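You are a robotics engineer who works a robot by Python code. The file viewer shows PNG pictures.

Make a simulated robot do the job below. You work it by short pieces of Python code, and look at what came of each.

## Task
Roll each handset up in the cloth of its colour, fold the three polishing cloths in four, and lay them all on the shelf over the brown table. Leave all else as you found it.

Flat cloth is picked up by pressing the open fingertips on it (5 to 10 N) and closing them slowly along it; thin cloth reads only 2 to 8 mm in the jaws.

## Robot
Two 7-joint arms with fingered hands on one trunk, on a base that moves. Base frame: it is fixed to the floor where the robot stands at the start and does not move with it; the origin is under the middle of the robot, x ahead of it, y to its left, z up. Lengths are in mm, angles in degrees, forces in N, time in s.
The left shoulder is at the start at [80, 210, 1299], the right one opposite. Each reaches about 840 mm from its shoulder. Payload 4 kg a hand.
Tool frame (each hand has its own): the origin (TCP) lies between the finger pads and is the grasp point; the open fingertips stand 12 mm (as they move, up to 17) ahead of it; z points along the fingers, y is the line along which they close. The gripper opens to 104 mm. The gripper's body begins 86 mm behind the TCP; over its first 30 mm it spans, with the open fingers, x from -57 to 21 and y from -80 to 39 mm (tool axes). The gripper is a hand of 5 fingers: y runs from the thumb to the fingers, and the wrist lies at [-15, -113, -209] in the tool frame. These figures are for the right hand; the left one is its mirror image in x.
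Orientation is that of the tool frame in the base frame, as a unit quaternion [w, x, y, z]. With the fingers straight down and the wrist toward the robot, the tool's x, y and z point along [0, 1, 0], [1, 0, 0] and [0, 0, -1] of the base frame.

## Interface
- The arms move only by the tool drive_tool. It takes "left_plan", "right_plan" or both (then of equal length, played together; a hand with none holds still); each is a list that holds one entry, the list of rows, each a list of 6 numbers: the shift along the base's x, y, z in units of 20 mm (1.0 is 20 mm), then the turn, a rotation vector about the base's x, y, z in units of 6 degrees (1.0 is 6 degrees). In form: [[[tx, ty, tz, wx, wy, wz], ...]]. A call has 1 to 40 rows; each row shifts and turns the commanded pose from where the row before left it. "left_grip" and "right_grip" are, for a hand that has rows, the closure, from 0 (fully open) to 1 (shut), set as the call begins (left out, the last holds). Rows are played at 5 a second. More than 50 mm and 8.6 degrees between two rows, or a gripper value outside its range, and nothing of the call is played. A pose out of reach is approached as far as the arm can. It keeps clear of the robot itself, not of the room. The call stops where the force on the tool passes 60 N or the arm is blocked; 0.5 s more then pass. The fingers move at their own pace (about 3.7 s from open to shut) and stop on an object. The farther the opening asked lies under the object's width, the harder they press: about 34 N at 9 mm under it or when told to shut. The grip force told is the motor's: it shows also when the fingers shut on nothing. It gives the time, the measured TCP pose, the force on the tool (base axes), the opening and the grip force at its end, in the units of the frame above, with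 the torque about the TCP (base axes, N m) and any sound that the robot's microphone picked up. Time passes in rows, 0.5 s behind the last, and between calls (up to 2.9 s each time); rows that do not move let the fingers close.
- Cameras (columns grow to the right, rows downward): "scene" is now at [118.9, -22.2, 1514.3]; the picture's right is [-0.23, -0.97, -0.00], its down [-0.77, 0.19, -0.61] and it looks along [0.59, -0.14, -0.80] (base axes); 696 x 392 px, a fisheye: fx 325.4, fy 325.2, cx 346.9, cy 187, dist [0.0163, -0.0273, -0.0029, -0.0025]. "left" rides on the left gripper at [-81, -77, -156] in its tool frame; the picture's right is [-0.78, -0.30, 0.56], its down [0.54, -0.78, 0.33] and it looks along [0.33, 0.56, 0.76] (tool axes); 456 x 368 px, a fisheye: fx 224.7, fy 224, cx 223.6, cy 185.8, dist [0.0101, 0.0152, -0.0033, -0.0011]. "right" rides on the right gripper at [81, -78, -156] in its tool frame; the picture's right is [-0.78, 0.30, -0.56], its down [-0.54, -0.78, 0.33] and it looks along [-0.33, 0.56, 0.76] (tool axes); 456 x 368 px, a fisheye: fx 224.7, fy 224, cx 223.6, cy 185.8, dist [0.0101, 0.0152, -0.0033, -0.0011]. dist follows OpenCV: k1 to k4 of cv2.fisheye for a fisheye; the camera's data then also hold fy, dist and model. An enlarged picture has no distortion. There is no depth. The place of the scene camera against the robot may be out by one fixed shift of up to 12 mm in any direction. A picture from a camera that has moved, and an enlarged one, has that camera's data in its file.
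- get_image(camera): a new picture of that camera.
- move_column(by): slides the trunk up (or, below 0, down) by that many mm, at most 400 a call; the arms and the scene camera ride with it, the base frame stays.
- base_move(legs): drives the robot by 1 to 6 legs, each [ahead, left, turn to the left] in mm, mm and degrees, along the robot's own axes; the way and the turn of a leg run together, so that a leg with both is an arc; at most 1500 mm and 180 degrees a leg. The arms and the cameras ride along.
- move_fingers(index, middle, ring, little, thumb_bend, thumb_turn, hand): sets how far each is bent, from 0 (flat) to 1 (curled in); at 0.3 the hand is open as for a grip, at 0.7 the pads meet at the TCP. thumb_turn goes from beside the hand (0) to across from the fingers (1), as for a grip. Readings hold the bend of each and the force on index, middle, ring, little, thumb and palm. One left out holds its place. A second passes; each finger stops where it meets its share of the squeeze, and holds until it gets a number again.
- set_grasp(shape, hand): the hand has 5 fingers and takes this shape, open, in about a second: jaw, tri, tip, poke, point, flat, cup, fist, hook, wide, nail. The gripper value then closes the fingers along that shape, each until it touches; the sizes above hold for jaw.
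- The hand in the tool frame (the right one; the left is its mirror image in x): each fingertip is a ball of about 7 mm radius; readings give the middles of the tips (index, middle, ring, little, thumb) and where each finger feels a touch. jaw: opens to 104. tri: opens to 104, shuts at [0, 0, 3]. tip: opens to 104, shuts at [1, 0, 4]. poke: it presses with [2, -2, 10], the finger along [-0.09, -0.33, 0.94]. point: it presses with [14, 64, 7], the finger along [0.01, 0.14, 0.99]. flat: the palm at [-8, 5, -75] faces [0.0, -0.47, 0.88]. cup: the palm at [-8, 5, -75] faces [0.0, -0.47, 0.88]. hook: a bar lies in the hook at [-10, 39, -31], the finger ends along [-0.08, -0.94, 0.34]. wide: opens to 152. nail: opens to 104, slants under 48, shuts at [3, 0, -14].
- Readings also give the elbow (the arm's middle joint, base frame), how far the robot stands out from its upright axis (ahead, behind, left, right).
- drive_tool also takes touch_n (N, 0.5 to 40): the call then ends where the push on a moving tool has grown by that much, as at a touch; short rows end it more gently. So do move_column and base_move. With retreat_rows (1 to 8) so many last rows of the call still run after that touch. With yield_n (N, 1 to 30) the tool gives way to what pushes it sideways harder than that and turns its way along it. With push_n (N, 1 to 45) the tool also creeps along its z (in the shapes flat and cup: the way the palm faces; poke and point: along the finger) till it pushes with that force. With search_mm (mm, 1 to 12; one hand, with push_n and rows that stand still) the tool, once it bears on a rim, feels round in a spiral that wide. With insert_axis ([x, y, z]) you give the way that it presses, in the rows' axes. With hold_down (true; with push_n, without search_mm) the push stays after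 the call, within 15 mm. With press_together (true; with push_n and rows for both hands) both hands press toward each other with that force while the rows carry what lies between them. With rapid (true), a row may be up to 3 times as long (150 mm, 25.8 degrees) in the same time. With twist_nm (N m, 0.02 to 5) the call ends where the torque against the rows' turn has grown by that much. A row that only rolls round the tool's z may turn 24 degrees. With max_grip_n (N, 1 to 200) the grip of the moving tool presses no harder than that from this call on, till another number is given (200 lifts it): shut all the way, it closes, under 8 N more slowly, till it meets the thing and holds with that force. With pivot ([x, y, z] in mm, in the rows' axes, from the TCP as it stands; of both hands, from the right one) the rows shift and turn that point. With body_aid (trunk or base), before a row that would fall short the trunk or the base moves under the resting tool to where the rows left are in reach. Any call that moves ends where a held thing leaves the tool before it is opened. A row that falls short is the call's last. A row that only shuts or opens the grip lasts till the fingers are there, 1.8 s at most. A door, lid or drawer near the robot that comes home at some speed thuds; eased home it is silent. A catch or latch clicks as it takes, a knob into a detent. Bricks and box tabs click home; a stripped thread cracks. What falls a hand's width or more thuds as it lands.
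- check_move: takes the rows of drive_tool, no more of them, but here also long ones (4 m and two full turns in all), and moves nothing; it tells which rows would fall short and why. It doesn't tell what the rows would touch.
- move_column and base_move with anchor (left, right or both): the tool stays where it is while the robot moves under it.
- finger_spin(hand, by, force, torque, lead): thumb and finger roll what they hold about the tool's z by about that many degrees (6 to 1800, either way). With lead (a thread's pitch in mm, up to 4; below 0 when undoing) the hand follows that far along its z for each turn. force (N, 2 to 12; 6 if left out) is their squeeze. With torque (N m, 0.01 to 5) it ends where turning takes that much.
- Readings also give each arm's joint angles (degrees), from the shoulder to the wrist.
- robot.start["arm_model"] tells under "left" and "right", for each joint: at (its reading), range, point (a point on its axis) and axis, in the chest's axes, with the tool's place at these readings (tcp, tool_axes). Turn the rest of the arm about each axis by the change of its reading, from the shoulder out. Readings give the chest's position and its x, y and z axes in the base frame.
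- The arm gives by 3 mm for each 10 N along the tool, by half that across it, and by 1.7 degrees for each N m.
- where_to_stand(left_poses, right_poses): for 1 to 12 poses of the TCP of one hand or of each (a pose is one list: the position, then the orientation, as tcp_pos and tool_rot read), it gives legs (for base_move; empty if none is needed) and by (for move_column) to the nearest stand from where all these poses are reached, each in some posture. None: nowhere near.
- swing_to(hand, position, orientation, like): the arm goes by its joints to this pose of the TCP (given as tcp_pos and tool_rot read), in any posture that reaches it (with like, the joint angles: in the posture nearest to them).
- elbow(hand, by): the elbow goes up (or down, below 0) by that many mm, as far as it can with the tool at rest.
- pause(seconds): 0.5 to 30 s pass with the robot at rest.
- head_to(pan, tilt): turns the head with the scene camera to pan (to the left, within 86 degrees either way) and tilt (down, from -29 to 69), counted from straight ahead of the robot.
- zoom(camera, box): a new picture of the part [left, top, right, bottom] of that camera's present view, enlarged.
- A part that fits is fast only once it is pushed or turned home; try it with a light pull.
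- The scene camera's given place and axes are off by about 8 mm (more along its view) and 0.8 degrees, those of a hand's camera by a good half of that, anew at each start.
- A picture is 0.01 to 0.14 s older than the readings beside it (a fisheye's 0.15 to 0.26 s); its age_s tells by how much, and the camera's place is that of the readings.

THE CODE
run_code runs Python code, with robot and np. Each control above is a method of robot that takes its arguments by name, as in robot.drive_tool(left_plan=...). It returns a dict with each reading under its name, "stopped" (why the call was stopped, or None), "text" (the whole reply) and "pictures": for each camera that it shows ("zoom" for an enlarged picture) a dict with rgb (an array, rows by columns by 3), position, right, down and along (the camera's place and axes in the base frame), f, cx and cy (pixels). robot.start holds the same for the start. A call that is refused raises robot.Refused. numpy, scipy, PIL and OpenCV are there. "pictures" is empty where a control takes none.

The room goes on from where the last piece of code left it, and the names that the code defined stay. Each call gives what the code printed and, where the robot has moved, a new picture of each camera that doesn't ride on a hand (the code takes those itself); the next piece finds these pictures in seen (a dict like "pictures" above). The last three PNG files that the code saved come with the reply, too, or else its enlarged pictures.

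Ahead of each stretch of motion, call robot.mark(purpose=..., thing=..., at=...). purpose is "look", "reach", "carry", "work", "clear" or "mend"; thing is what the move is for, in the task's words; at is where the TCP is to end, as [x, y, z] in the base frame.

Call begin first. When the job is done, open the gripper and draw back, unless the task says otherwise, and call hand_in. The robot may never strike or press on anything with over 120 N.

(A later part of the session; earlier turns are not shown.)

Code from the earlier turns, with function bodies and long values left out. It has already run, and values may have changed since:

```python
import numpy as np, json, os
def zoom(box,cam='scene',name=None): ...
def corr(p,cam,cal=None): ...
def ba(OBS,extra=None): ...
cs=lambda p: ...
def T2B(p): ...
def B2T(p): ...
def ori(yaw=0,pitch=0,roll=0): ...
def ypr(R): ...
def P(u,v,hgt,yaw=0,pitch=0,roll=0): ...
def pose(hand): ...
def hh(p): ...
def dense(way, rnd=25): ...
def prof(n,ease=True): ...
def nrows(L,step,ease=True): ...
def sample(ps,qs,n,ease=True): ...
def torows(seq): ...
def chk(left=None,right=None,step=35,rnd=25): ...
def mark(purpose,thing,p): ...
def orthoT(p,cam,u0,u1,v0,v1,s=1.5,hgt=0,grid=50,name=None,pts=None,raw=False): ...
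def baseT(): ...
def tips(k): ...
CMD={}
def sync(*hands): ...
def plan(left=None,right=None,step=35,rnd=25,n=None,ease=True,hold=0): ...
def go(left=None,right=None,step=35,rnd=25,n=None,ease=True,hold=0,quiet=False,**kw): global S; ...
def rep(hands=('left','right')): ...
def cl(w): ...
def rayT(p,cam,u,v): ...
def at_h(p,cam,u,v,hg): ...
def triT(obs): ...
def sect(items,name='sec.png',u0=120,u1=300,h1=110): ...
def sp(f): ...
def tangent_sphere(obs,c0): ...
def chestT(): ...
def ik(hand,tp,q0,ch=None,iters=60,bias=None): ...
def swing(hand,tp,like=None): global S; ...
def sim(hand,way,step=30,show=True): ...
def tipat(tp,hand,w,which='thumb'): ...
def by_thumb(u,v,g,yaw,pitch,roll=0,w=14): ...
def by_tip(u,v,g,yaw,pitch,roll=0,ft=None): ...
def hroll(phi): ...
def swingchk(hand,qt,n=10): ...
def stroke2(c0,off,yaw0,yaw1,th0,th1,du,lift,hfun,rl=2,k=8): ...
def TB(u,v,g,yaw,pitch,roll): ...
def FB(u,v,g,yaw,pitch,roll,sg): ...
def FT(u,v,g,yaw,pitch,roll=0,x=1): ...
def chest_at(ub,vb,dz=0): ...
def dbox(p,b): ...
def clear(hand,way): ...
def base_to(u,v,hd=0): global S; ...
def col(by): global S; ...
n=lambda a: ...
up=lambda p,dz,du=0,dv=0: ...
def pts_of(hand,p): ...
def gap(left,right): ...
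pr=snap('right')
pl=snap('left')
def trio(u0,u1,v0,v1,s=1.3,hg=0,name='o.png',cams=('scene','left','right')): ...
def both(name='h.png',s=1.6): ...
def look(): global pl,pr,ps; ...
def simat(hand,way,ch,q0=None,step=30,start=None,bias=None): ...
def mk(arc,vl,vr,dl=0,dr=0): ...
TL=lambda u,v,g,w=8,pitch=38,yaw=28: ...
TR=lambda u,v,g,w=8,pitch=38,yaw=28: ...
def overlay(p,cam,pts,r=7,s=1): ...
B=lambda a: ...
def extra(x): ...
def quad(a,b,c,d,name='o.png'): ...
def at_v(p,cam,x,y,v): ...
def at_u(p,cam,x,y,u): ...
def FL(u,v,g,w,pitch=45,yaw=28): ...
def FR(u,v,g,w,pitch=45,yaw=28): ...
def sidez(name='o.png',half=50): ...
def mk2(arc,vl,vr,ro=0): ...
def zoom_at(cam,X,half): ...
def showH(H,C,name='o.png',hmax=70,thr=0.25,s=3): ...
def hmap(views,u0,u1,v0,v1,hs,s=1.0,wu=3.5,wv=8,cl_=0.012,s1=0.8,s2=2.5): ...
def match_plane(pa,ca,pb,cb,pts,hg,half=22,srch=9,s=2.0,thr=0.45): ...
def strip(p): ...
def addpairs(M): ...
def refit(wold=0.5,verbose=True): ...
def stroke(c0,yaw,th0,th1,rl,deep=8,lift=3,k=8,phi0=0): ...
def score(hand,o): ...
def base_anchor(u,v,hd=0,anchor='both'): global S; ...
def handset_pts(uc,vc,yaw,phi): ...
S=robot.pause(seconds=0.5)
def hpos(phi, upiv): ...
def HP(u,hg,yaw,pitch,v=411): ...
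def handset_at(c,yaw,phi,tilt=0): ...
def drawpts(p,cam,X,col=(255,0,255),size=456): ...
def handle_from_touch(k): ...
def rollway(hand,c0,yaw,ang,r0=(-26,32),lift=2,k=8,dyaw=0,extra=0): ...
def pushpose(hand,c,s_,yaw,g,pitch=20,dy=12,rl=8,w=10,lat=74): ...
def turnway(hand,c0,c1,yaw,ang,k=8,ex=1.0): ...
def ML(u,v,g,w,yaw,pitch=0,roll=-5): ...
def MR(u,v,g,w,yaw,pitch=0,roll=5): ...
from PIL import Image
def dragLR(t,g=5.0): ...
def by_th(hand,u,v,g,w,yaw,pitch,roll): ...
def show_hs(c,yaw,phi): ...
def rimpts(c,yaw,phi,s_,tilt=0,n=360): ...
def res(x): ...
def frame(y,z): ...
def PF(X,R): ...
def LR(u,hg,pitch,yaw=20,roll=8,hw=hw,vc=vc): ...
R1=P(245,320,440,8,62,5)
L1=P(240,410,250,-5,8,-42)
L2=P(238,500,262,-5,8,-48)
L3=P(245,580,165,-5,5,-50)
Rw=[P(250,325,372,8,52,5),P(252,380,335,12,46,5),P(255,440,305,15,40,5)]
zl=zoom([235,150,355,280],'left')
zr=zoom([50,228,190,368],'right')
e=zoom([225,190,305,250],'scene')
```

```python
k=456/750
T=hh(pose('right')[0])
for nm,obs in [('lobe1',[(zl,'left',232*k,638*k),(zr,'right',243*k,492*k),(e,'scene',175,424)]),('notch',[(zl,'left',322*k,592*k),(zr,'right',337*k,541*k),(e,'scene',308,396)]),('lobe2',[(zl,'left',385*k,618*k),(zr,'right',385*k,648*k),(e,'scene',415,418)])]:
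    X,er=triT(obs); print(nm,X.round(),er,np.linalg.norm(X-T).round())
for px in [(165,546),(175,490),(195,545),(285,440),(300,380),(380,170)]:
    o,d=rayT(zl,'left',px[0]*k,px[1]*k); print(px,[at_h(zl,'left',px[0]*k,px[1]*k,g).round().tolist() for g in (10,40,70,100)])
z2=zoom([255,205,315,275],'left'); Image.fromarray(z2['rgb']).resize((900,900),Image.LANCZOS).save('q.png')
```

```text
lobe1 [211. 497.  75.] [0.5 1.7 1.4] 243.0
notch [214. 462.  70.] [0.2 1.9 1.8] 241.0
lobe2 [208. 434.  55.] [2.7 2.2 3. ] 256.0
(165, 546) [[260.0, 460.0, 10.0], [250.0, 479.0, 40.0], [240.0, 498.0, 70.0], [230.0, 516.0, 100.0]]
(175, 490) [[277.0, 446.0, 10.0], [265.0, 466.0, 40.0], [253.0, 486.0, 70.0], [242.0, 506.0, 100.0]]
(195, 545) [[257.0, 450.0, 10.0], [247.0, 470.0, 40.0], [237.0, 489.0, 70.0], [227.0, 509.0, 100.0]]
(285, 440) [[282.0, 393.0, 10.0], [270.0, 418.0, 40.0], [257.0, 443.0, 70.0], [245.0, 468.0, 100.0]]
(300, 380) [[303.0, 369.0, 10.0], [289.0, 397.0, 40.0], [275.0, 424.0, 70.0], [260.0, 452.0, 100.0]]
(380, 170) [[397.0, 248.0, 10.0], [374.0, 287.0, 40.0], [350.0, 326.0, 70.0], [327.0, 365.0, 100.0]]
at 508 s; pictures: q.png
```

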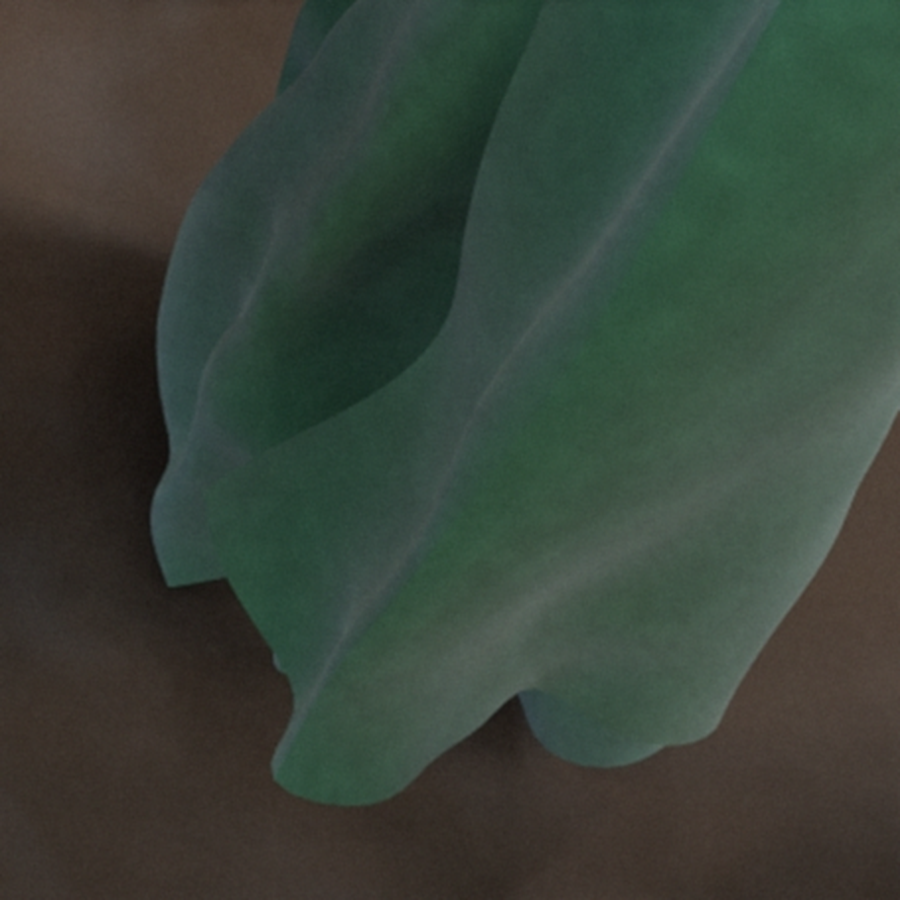

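```python
Rg=frame([0.72,0.69,0],[0.58,-0.6,-0.55]); zg=Rg.apply([0,0,1]); G=np.array([225,483,96.]); print(ypr(Rg))
Lw=[PF(G-zg*65,Rg),PF(G,Rg)]
sim('left',Lw); gap(Lw,[CMD['right']]); clear('left',Lw)
mark('reach','green cloth',Lw[-1])
go(left=Lw,step=22,left_grip=1-44/104)
look(); e=zoom([200,180,310,260],'scene'); zl=zoom([170,160,310,290],'left'); zr=zoom([50,228,190,368],'right')
Image.fromarray(np.hstack([zl['rgb'],zr['rgb']])).resize((1500,750),Image.LANCZOS).save('q.png'); Image.fromarray(e['rgb']).save('e.png')
```

```text
[ 44.    0.1 -56.6]
end [-19.  -4.   8.  91. -16. -24.  87.   0.] min [-27. -12.   8.  71. -16. -89. -23.   0.] max [  3.  31.  40. 103.  49. -24.  87.   0.] elbow [-278.6  594.7  194.9]
hand gap min 70 at 24 end 86
left clear (shelf, table): {'wrist': (145, 143), 'cam': (153, 225), 'neck': (127, 128), 'back': (87, 94), 'fing': (108, 83)}
L [224.5 483.1  96.8] ypr [ 44.    0.1 -56.6] F [ 1.1  0.6 -1.7] w 42.2 gf 0.1 ff [0.0, 0.1, 0.0, 0.1, 0.0, 0.1] q [-16, -5, 5, 92, -15, -24, 85]
at 511 s; pictures: scene, q.png, e.png
```

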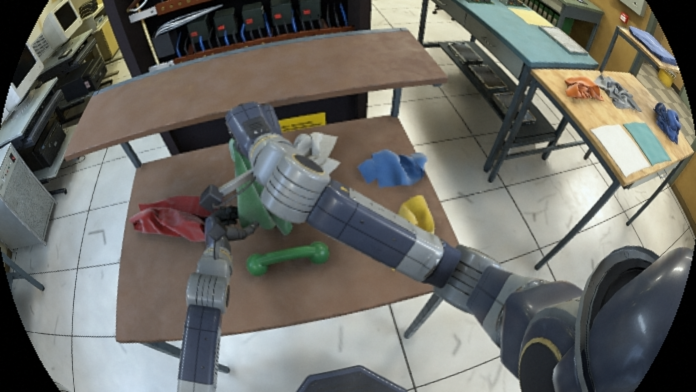

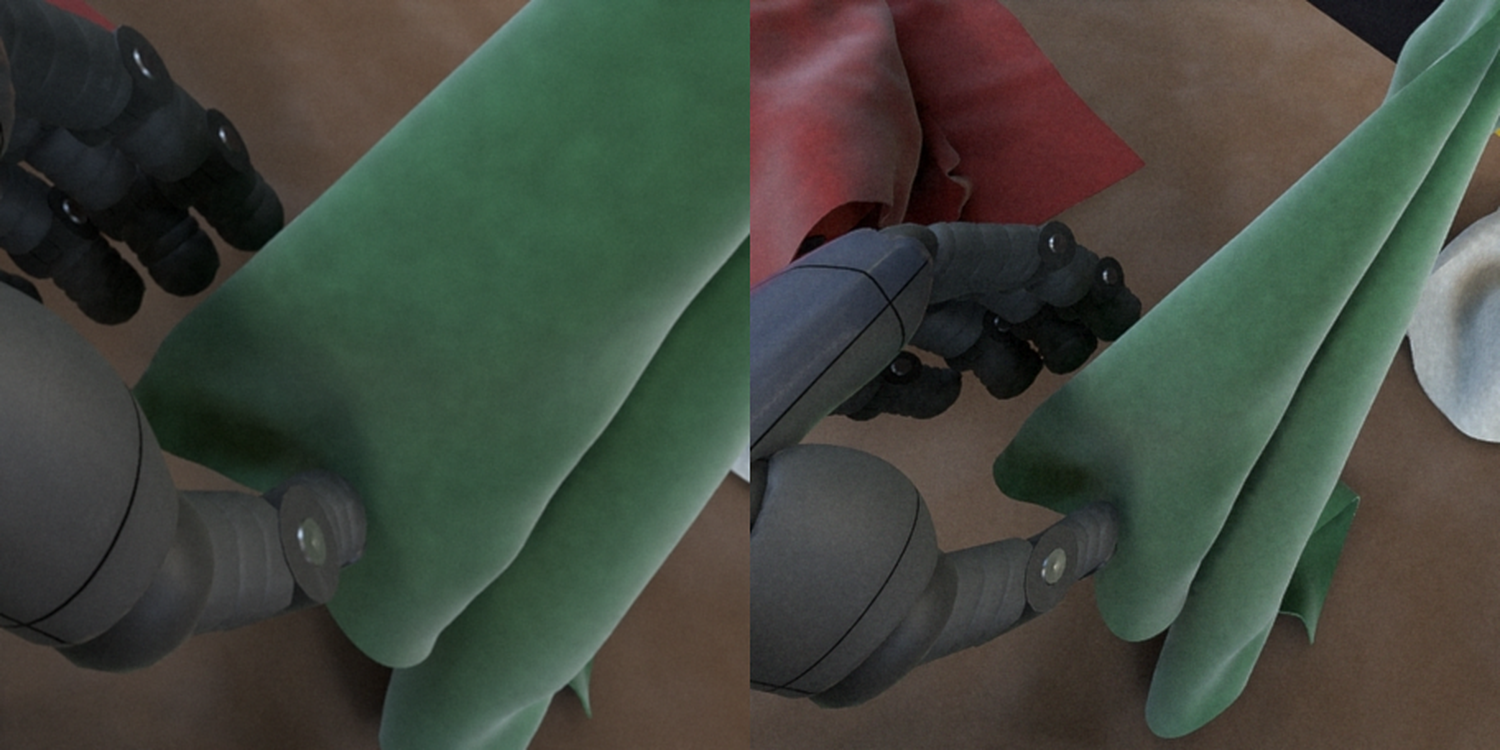

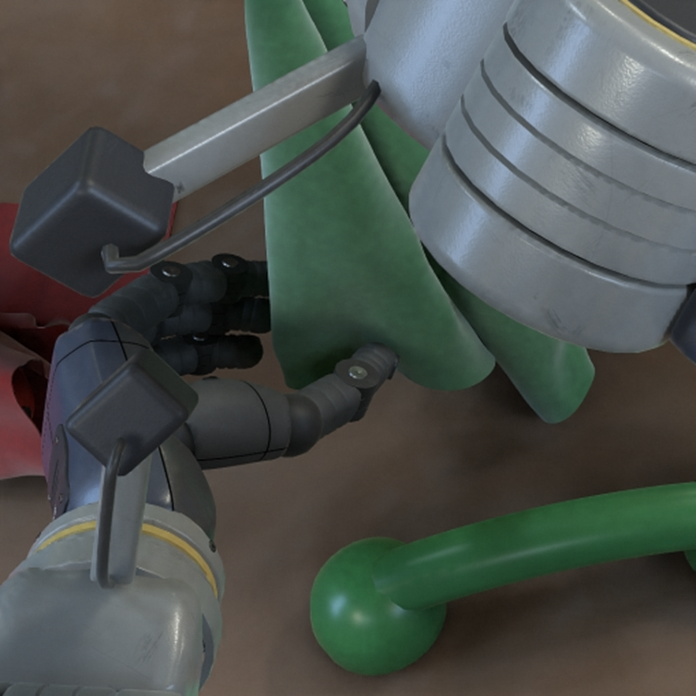

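```python
go(left=[PF(G-zg*5+[-1,1,3],Rg)],n=2,hold=7,left_grip=1,max_grip_n=14)
dd=np.linalg.norm(pose('left')[0]-pose('right')[0]); print(dd)
l,r=LR(195,380,33,hw=105)
Lw=[P(222,530,160,25,8,-45),P(210,545,280,-5,22,-22),l]; Rw=[P(240,400,340,17,38,6),P(215,335,370,19,35,7),r]
sim('left',Lw); sim('right',Rw); gap(Lw,Rw)
D={k:dense([CMD[k]]+list(w),25) for k,w in (('left',Lw),('right',Rw))}
print([round(np.linalg.norm(a[0]-b[0])) for a,b in zip(sample(*D['left'],14,True),sample(*D['right'],14,True))])
```

```text
L [220.5 487.1 102.4] ypr [ 43.8   0.  -56.5] F [ 0.6  0.  -0.8] w 0.0 gf 13.8 ff [0.0, 0.0, 0.0, 0.1, 0.1, 0.0] q [-16, -6, 6, 94, -13, -25, 83]
212.510070349619
end [ -5.  30.  17. 122.  31. -89. -16.   0.] min [-17.  -5.   6.  93. -14. -89. -16.   0.] max [ -5.  30.  23. 122.  31. -25.  84.   0.] elbow [-107.2  566.1  222.9]
end [ 37.  41. -52. 122.  28. -70.  23.   0.] min [  9.  36. -57.  99. -16. -70.  23.   0.] max [ 37.  41. -52. 122.  28. -55.  48.   0.] elbow [-97.8  38.1 259.4]
hand gap min 83 at 0 end 159
[211, 210, 209, 211, 214, 213, 211, 211, 213, 217, 217, 213, 210, 210, 210]
at 514 s; pictures: scene
```

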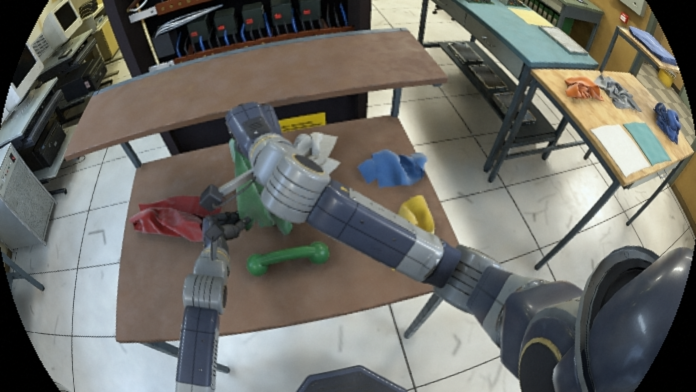

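```python
Lw=[P(224,525,165,25,8,-45),P(210,532,285,-5,22,-22),l]
mark('work','green cloth',l)
go(left=Lw,right=Rw,step=28)
look(); both(); e=zoom([160,60,400,280],'scene'); Image.fromarray(e['rgb']).save('e.png')
```

```text
L [195.  515.9 380.3] ypr [-19.6  32.9  -8.5] F [ 0.7  0.  -1.3] w 0.0 gf 14.1 ff [0.0, 0.1, 0.0, 0.0, 0.0, 0.0] q [-6, 30, 18, 122, 31, -90, -16]
R [195.7 304.5 381. ] ypr [19.9 33.1  7.9] F [ 1.  -0.  -0.2] w 0.0 gf 15.9 ff [0.1, 0.0, 0.0, 0.0, 0.0, 0.0] q [37, 42, -52, 122, 28, -71, 24]
at 518 s; pictures: scene, h.png, e.png
```

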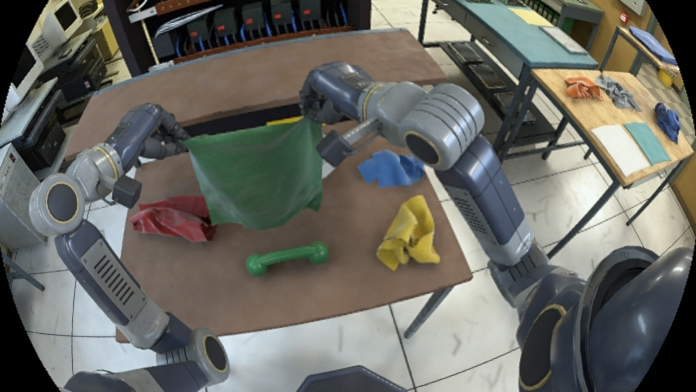

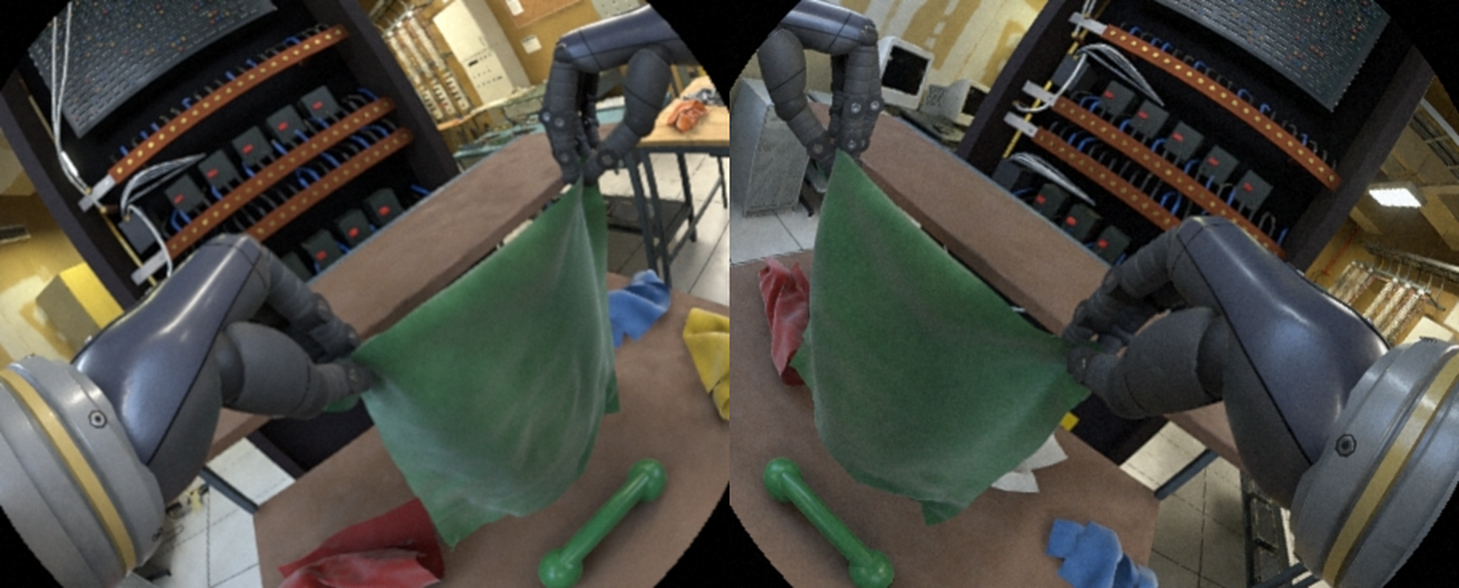

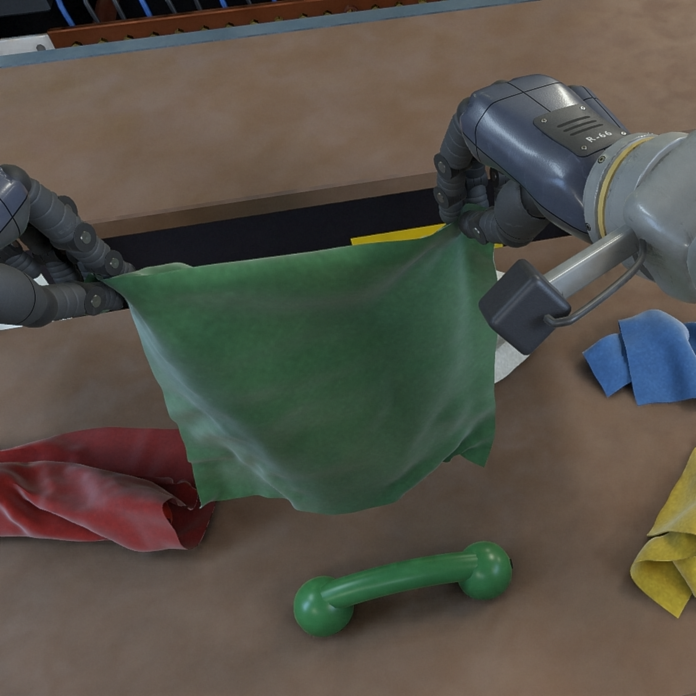

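```python
zl=zoom([230,190,410,368],'left'); zr=zoom([20,190,200,368],'right'); e=zoom([195,180,335,250],'scene')
Image.fromarray(np.hstack([zl['rgb'],zr['rgb']])).resize((1500,750),Image.LANCZOS).save('q.png'); Image.fromarray(e['rgb']).save('e.png')
```

```text
at 518 s; pictures: q.png, e.png
```

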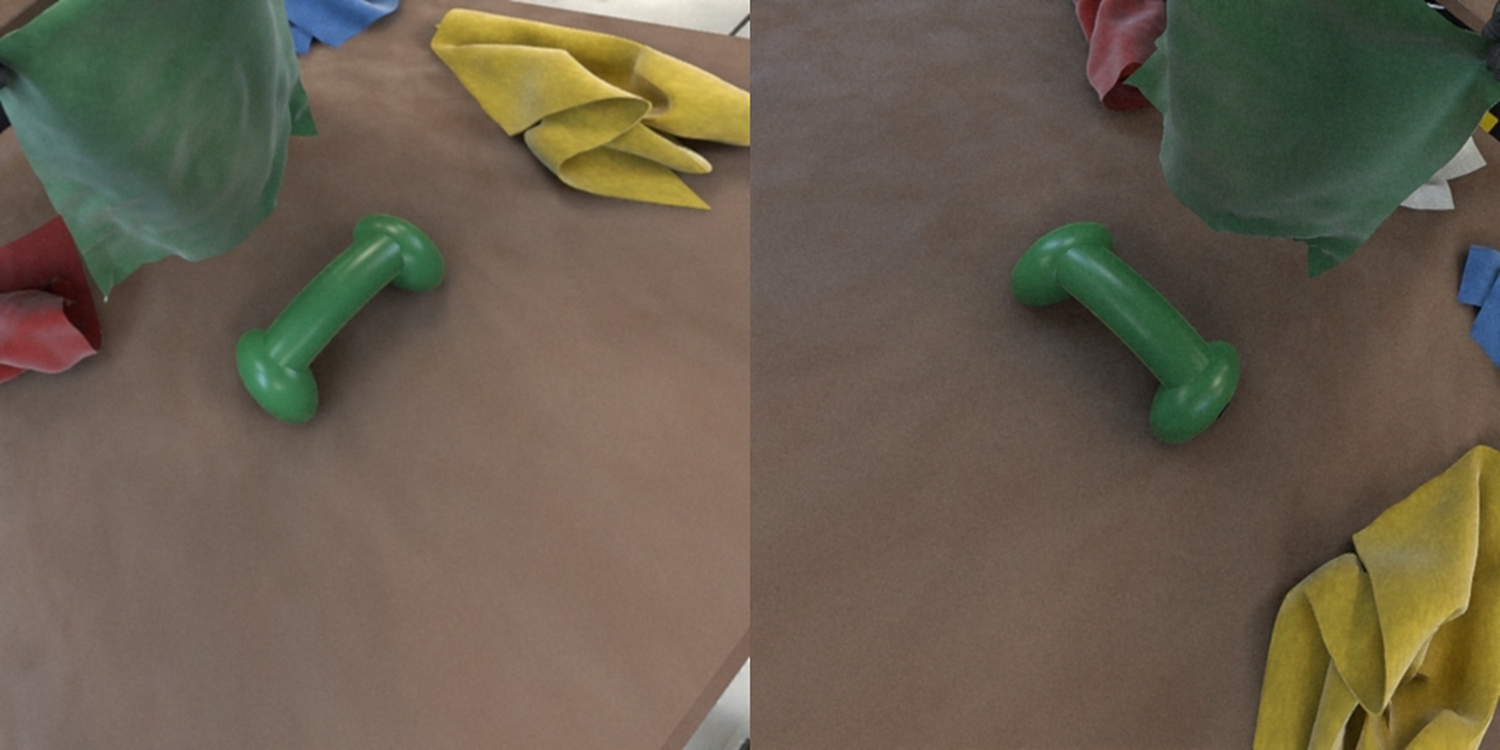

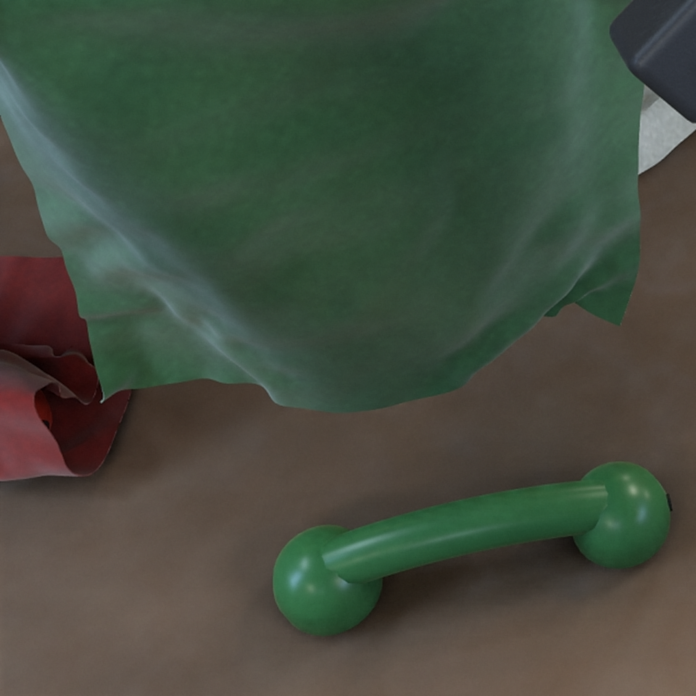

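```python
k=456/750
for nm,obs in [('C',[(zl,'left',106*k,300*k),(zr,'right',374*k,81*k),(e,'scene',102,401)]),('D',[(zl,'left',318*k,135*k),(zr,'right',560*k,278*k),(e,'scene',621,324)]),('m1',[(zl,'left',192*k,261*k),(zr,'right',410*k,155*k),(e,'scene',276,402)]),('m2',[(zl,'left',274*k,210*k),(zr,'right',465*k,230*k),(e,'scene',463,386)])]:
    X,er=triT(obs); print(nm,X.round(),er)
```

```text
C [211. 560. 113.] [0.9 0.6 0.9]
D [202. 320. 103.] [0.9 1.9 1.6]
m1 [193. 482. 108.] [0.9 1.8 1.1]
m2 [184. 401. 104.] [1.8 2.9 4.1]
at 518 s; pictures: none, as the robot has not moved
```

```python
def LR2(u,hg,pitch,vc,dl=-10,hw=109,yaw=22): return P(u,vc+hw,hg+dl,-yaw,pitch,-8),P(u,vc-hw,hg,yaw,pitch,8)
pp=[LR2(150,362,32,400),LR2(108,345,28,396),LR2(106,290,25,396)]
Lw=[p[0] for p in pp]; Rw=[p[1] for p in pp]
print(score('left',sim('left',Lw)),score('right',sim('right',Rw))); gap(Lw,Rw)
go(left=Lw,right=Rw,step=16,hold=2)
look(); both(); e=zoom([195,180,375,300],'scene'); Image.fromarray(e['rgb']).save('e.png')
```

```text
end [ -9.   2.  19. 133.  35. -81. -20.   0.] min [ -9.   2.  18. 122.  30. -91. -20.   0.] max [ -6.  30.  20. 135.  35. -81. -16.   0.] elbow [-248.3  577.7  192.5]
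end [ 62.   9. -69. 134.  25. -75.  -1.   0.] min [ 37.   9. -69. 122.  25. -78.  -1.   0.] max [ 62.  41. -52. 136.  31. -70.  23.   0.] elbow [-235.7  117.5  196. ]
(12, 6, 0) (11, 7, 0)
hand gap min 159 at 0 end 167
L [106.  506.1 280.5] ypr [-21.8  24.9  -8.3] F [ 0.5 -0.8 -0.6] w 0.0 gf 14.6 ff [0.0, 0.1, 0.0, 0.0, 0.0, 0.1] q [-7, 2, 19, 133, 35, -82, -20]
R [106.8 286.4 291.5] ypr [22.  25.1  8. ] F [1.5 0.6 1.9] w 0.0 gf 16.6 ff [0.0, 0.0, 0.0, 0.0, 0.1, 0.0] q [60, 10, -68, 134, 25, -76, -1]
at 522 s; pictures: scene, h.png, e.png
```

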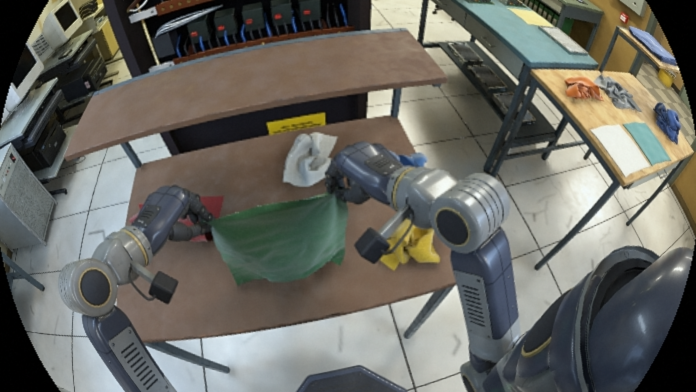

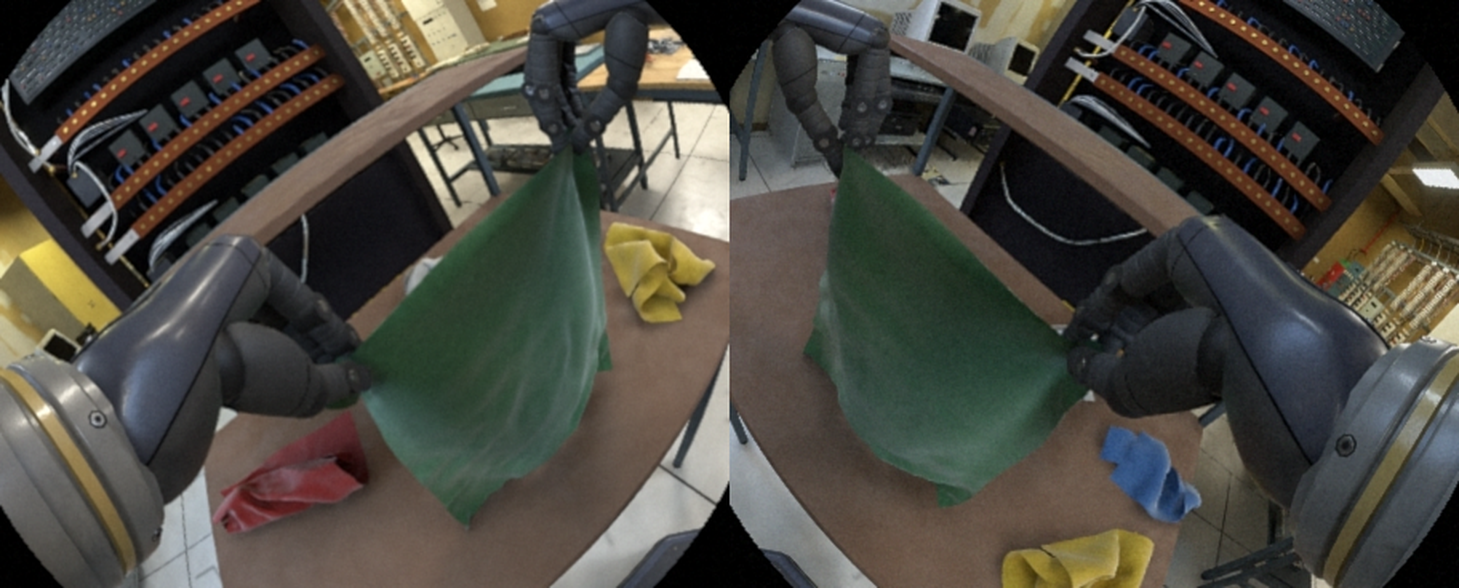

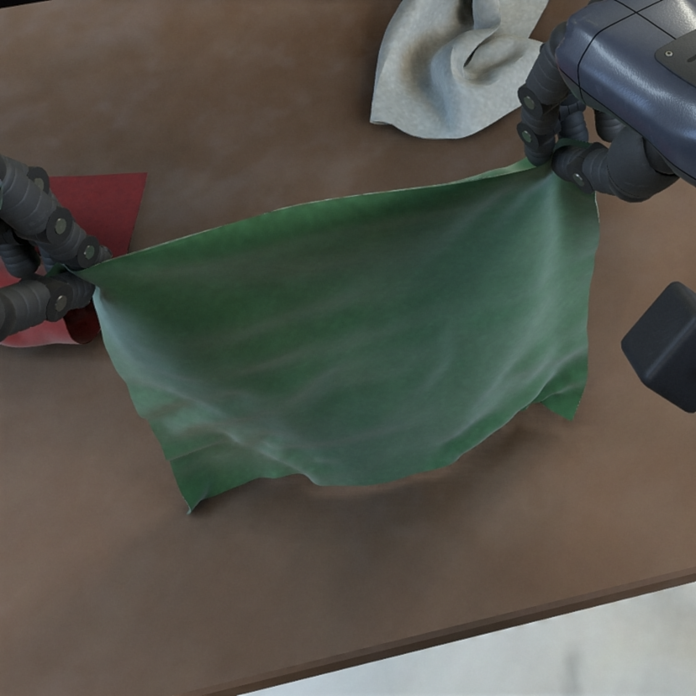

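```python
def h16(x,y,right=False): return ((x-(729.6 if right else 0))/1.6,y/1.6)
for nm,obs in [('C',[(pl,'left',*h16(468,527)),(pr,'right',*h16(805,355,1)),(e,'scene',189,513)]),('D',[(pl,'left',*h16(611,370)),(pr,'right',*h16(941,505,1)),(e,'scene',574,419)]),('m1',[(pl,'left',*h16(527,475)),(e,'scene',316,484)]),('m2',[(pr,'right',*h16(880,460,1)),(e,'scene',455,462)])]:
    X,er=triT(obs); print(nm,X.round(),er)
```

```text
C [103. 537.   4.] [1.2 0.7 1.7]
D [106. 293.  11.] [0.5 1.2 1.5]
m1 [ 91. 455.  33.] [0.1 0.1]
m2 [ 87. 370.  29.] [0.5 0.5]
at 522 s; pictures: none, as the robot has not moved
```

```python
pp=[LR2(132,274,24,396,-9),LR2(152,256,22,397,-8),LR2(170,225,20,398,-7),LR2(184,160,16,400,-5)]
Lw=[p[0] for p in pp]; Rw=[p[1] for p in pp]
mark('work','green cloth',LR2(290,35,8,404)[0])
go(left=Lw,right=Rw,step=14)
look(); both(); e=zoom([195,180,375,300],'scene'); Image.fromarray(e['rgb']).save('e.png')
```

```text
L [183.6 509.8 155.3] ypr [-22.2  16.3  -7.8] F [-0.2 -0.6 -0.3] w 0.0 gf 14.0 ff [0.0, 0.0, 0.0, 0.0, 0.0, 0.1] q [-9, 6, 16, 105, 31, -68, -29]
R [184.7 290.2 160.7] ypr [22.  16.3  8. ] F [ 0.7 -0.3  1.8] w 0.0 gf 15.8 ff [0.0, 0.0, 0.0, 0.0, 0.0, 0.0] q [54, 15, -68, 106, 25, -58, -3]
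at 526 s; pictures: scene, h.png, e.png
```

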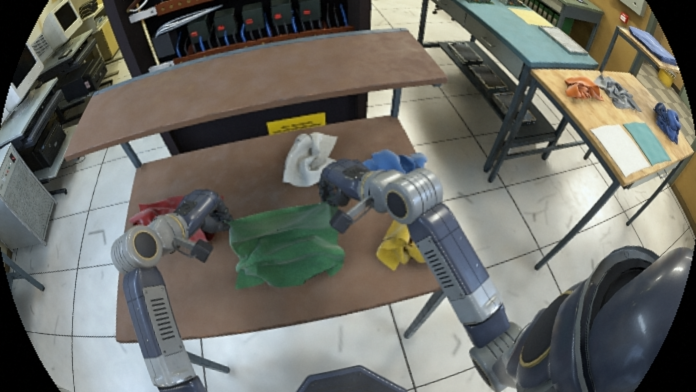

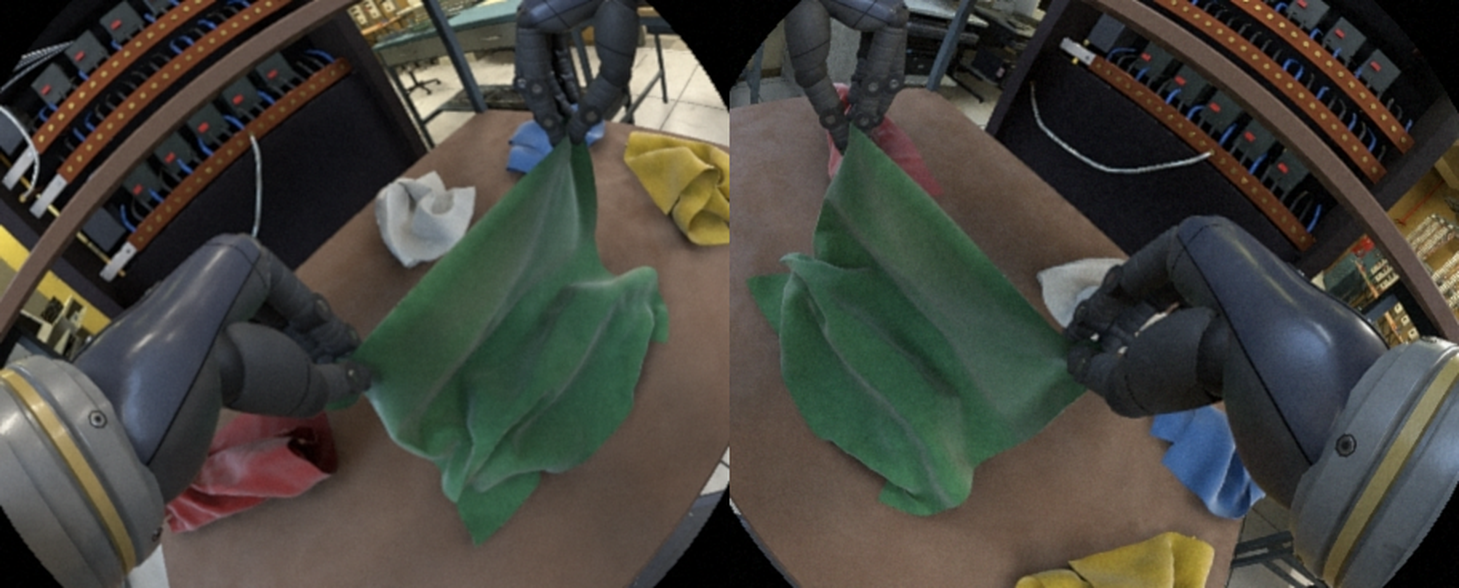

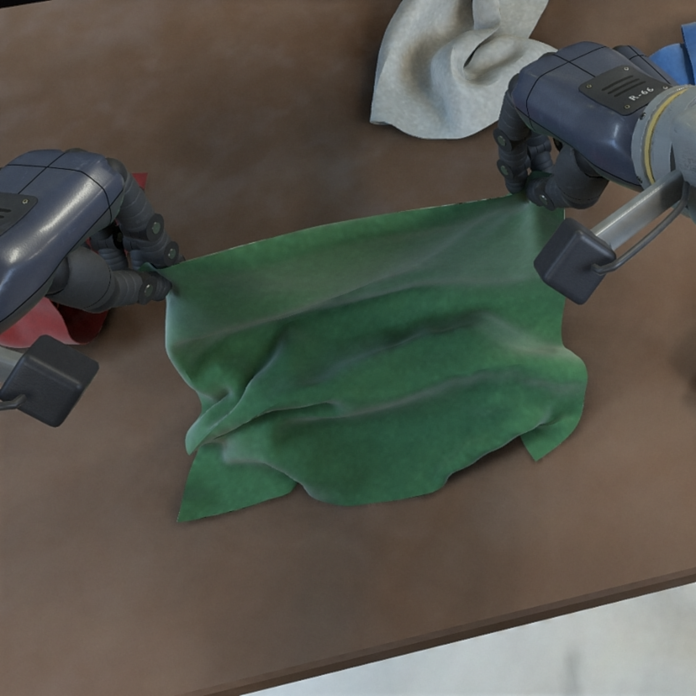

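```python
trio(50,300,250,580,s=1.6)
```

```text
at 526 s; pictures: o.png
```

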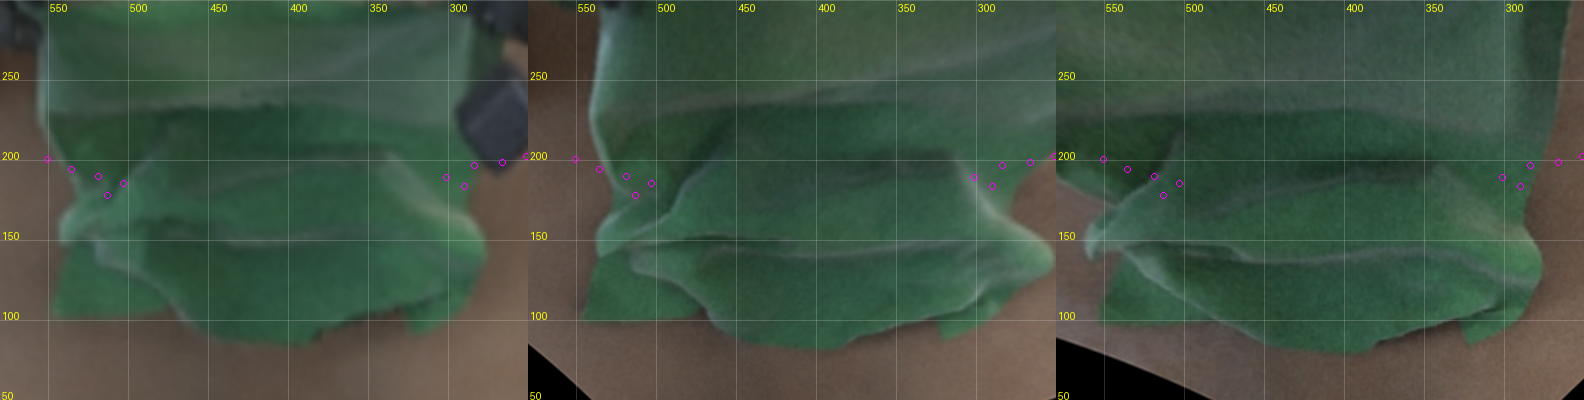

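```python
pp=[LR2(245,140,14,402,-4),LR2(315,100,14,404,-2,yaw=18)]
Lw=[p[0] for p in pp]; Rw=[p[1] for p in pp]
clear('left',Lw); clear('right',Rw)
go(left=Lw,right=Rw,step=16)
look(); both(); trio(50,300,250,580,s=1.6)
```

```text
left clear (shelf, table): {'wrist': (107, 214), 'cam': (136, 216), 'neck': (92, 186), 'back': (82, 143), 'fing': (115, 116)}
right clear (shelf, table): {'wrist': (106, 216), 'cam': (136, 218), 'neck': (91, 188), 'back': (80, 145), 'fing': (112, 118)}
L [314.2 513.8  98.3] ypr [-18.1  13.8  -8. ] F [-0.3  0.1 -1.5] w 0.0 gf 14.0 ff [0.0, 0.1, 0.0, 0.0, 0.1, 0.0] q [-8, 28, 18, 70, 25, -55, -34]
R [315.9 294.4 100.9] ypr [18.1 13.9  8.1] F [-0.3 -2.2  1.4] w 0.0 gf 15.9 ff [0.1, 0.0, 0.0, 0.0, 0.2, 0.0] q [28, 38, -59, 69, 33, -40, 9]
at 529 s; pictures: scene, h.png, o.png
```

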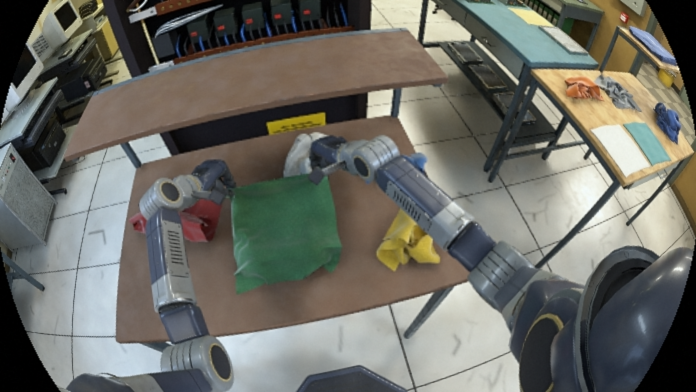

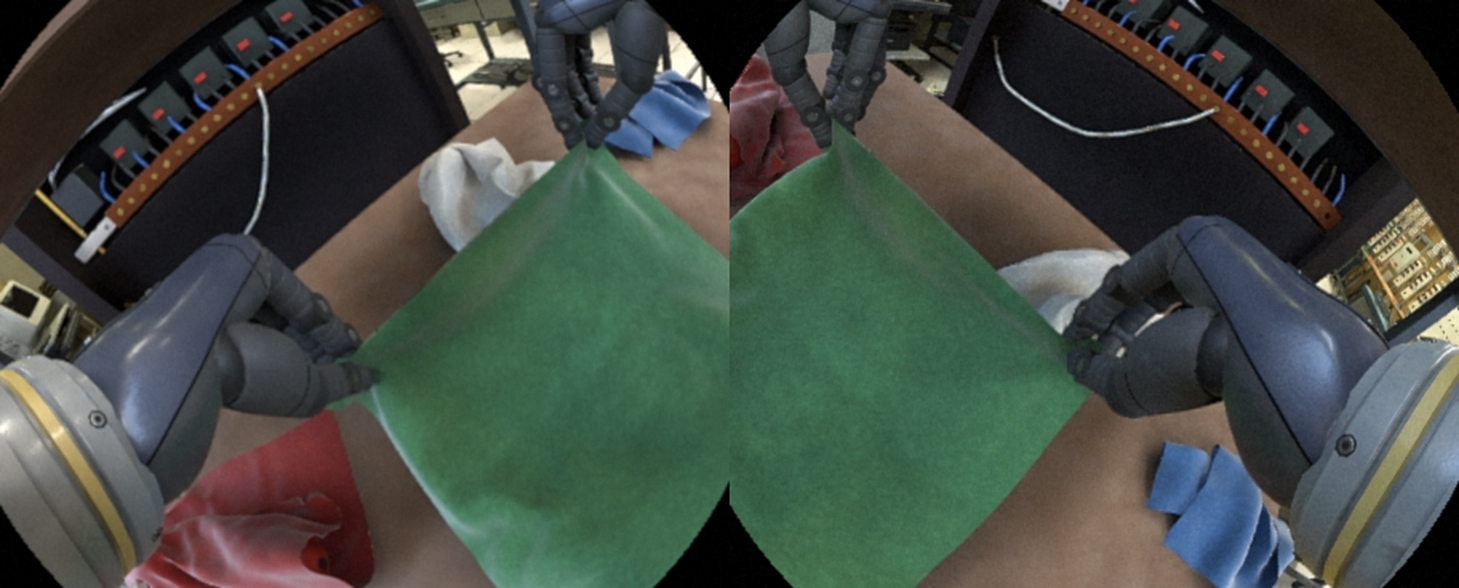

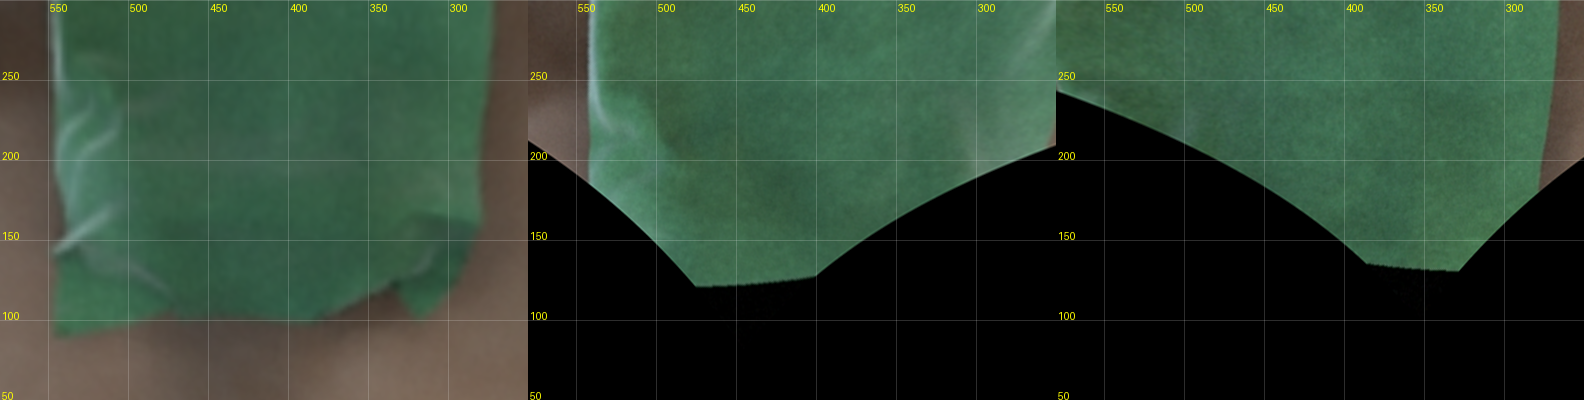

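```python
e=zoom([220,215,360,305],'scene')
A=drawpts(e,'scene',handset_at(np.array([149,411,36.]),0,0)[::2],size=696)
Image.fromarray(np.hstack([e['rgb'],np.array(A)])).save('e.png')
```

```text
at 529 s; pictures: e.png
```

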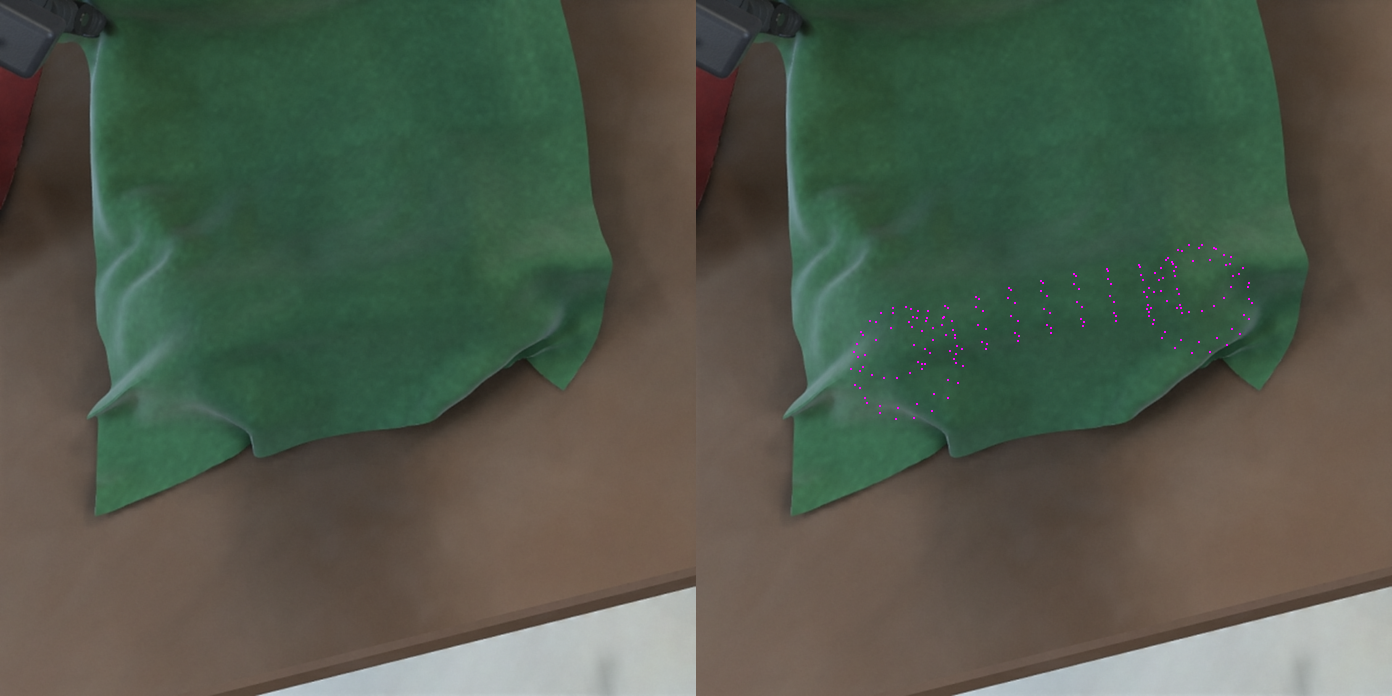

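```python
pp=[LR2(331,82,14,405,0,yaw=17),LR2(322,45,12,406,0,yaw=15),LR2(305,22,10,407,0,yaw=14)]
Lw=[p[0] for p in pp]; Rw=[p[1] for p in pp]
go(left=Lw,right=Rw,step=14,rnd=8)
mark('clear','green cloth',up(Lw[-1],70))
go(left=[up(Lw[-1],0,4)],right=[up(Rw[-1],0,4)],n=4,ease=False,left_grip=1-34/104,right_grip=1-34/104,quiet=True)
go(left=[up(Lw[-1],60,5,8)],right=[up(Rw[-1],60,5,-8)],step=25)
look(); both(); e=zoom([215,170,365,305],'scene'); Image.fromarray(e['rgb']).save('e.png')
```

```text
L [304.5 517.2  21.8] ypr [-14.2   9.9  -7.9] F [ 0.3 -0.5  0.2] w 0.0 gf 14.3 ff [0.1, 0.0, 0.0, 0.0, 0.0, 0.0] q [-9, 26, 18, 60, 23, -45, -33]
R [305.6 297.5  22.9] ypr [14.  10.1  7.8] F [ 1.  -0.9  3.1] w 0.0 gf 15.9 ff [0.1, 0.0, 0.0, 0.0, 0.1, 0.0] q [22, 34, -56, 59, 25, -33, 14]
L [309.5 524.7  81.9] ypr [-14.1   9.8  -7.8] F [ 0.2  0.2 -0.4] w 34.6 gf 0.0 ff [0.1, 0.1, 0.1, 0.0, 0.0, 0.0] q [-8, 28, 18, 69, 19, -55, -28]
R [310.6 289.4  83.3] ypr [13.8  9.8  8. ] F [-0.   0.3 -0.4] w 33.8 gf 0.0 ff [0.1, 0.1, 0.1, 0.0, 0.0, 0.0] q [25, 37, -57, 68, 27, -43, 15]
at 534 s; pictures: scene, h.png, e.png
```

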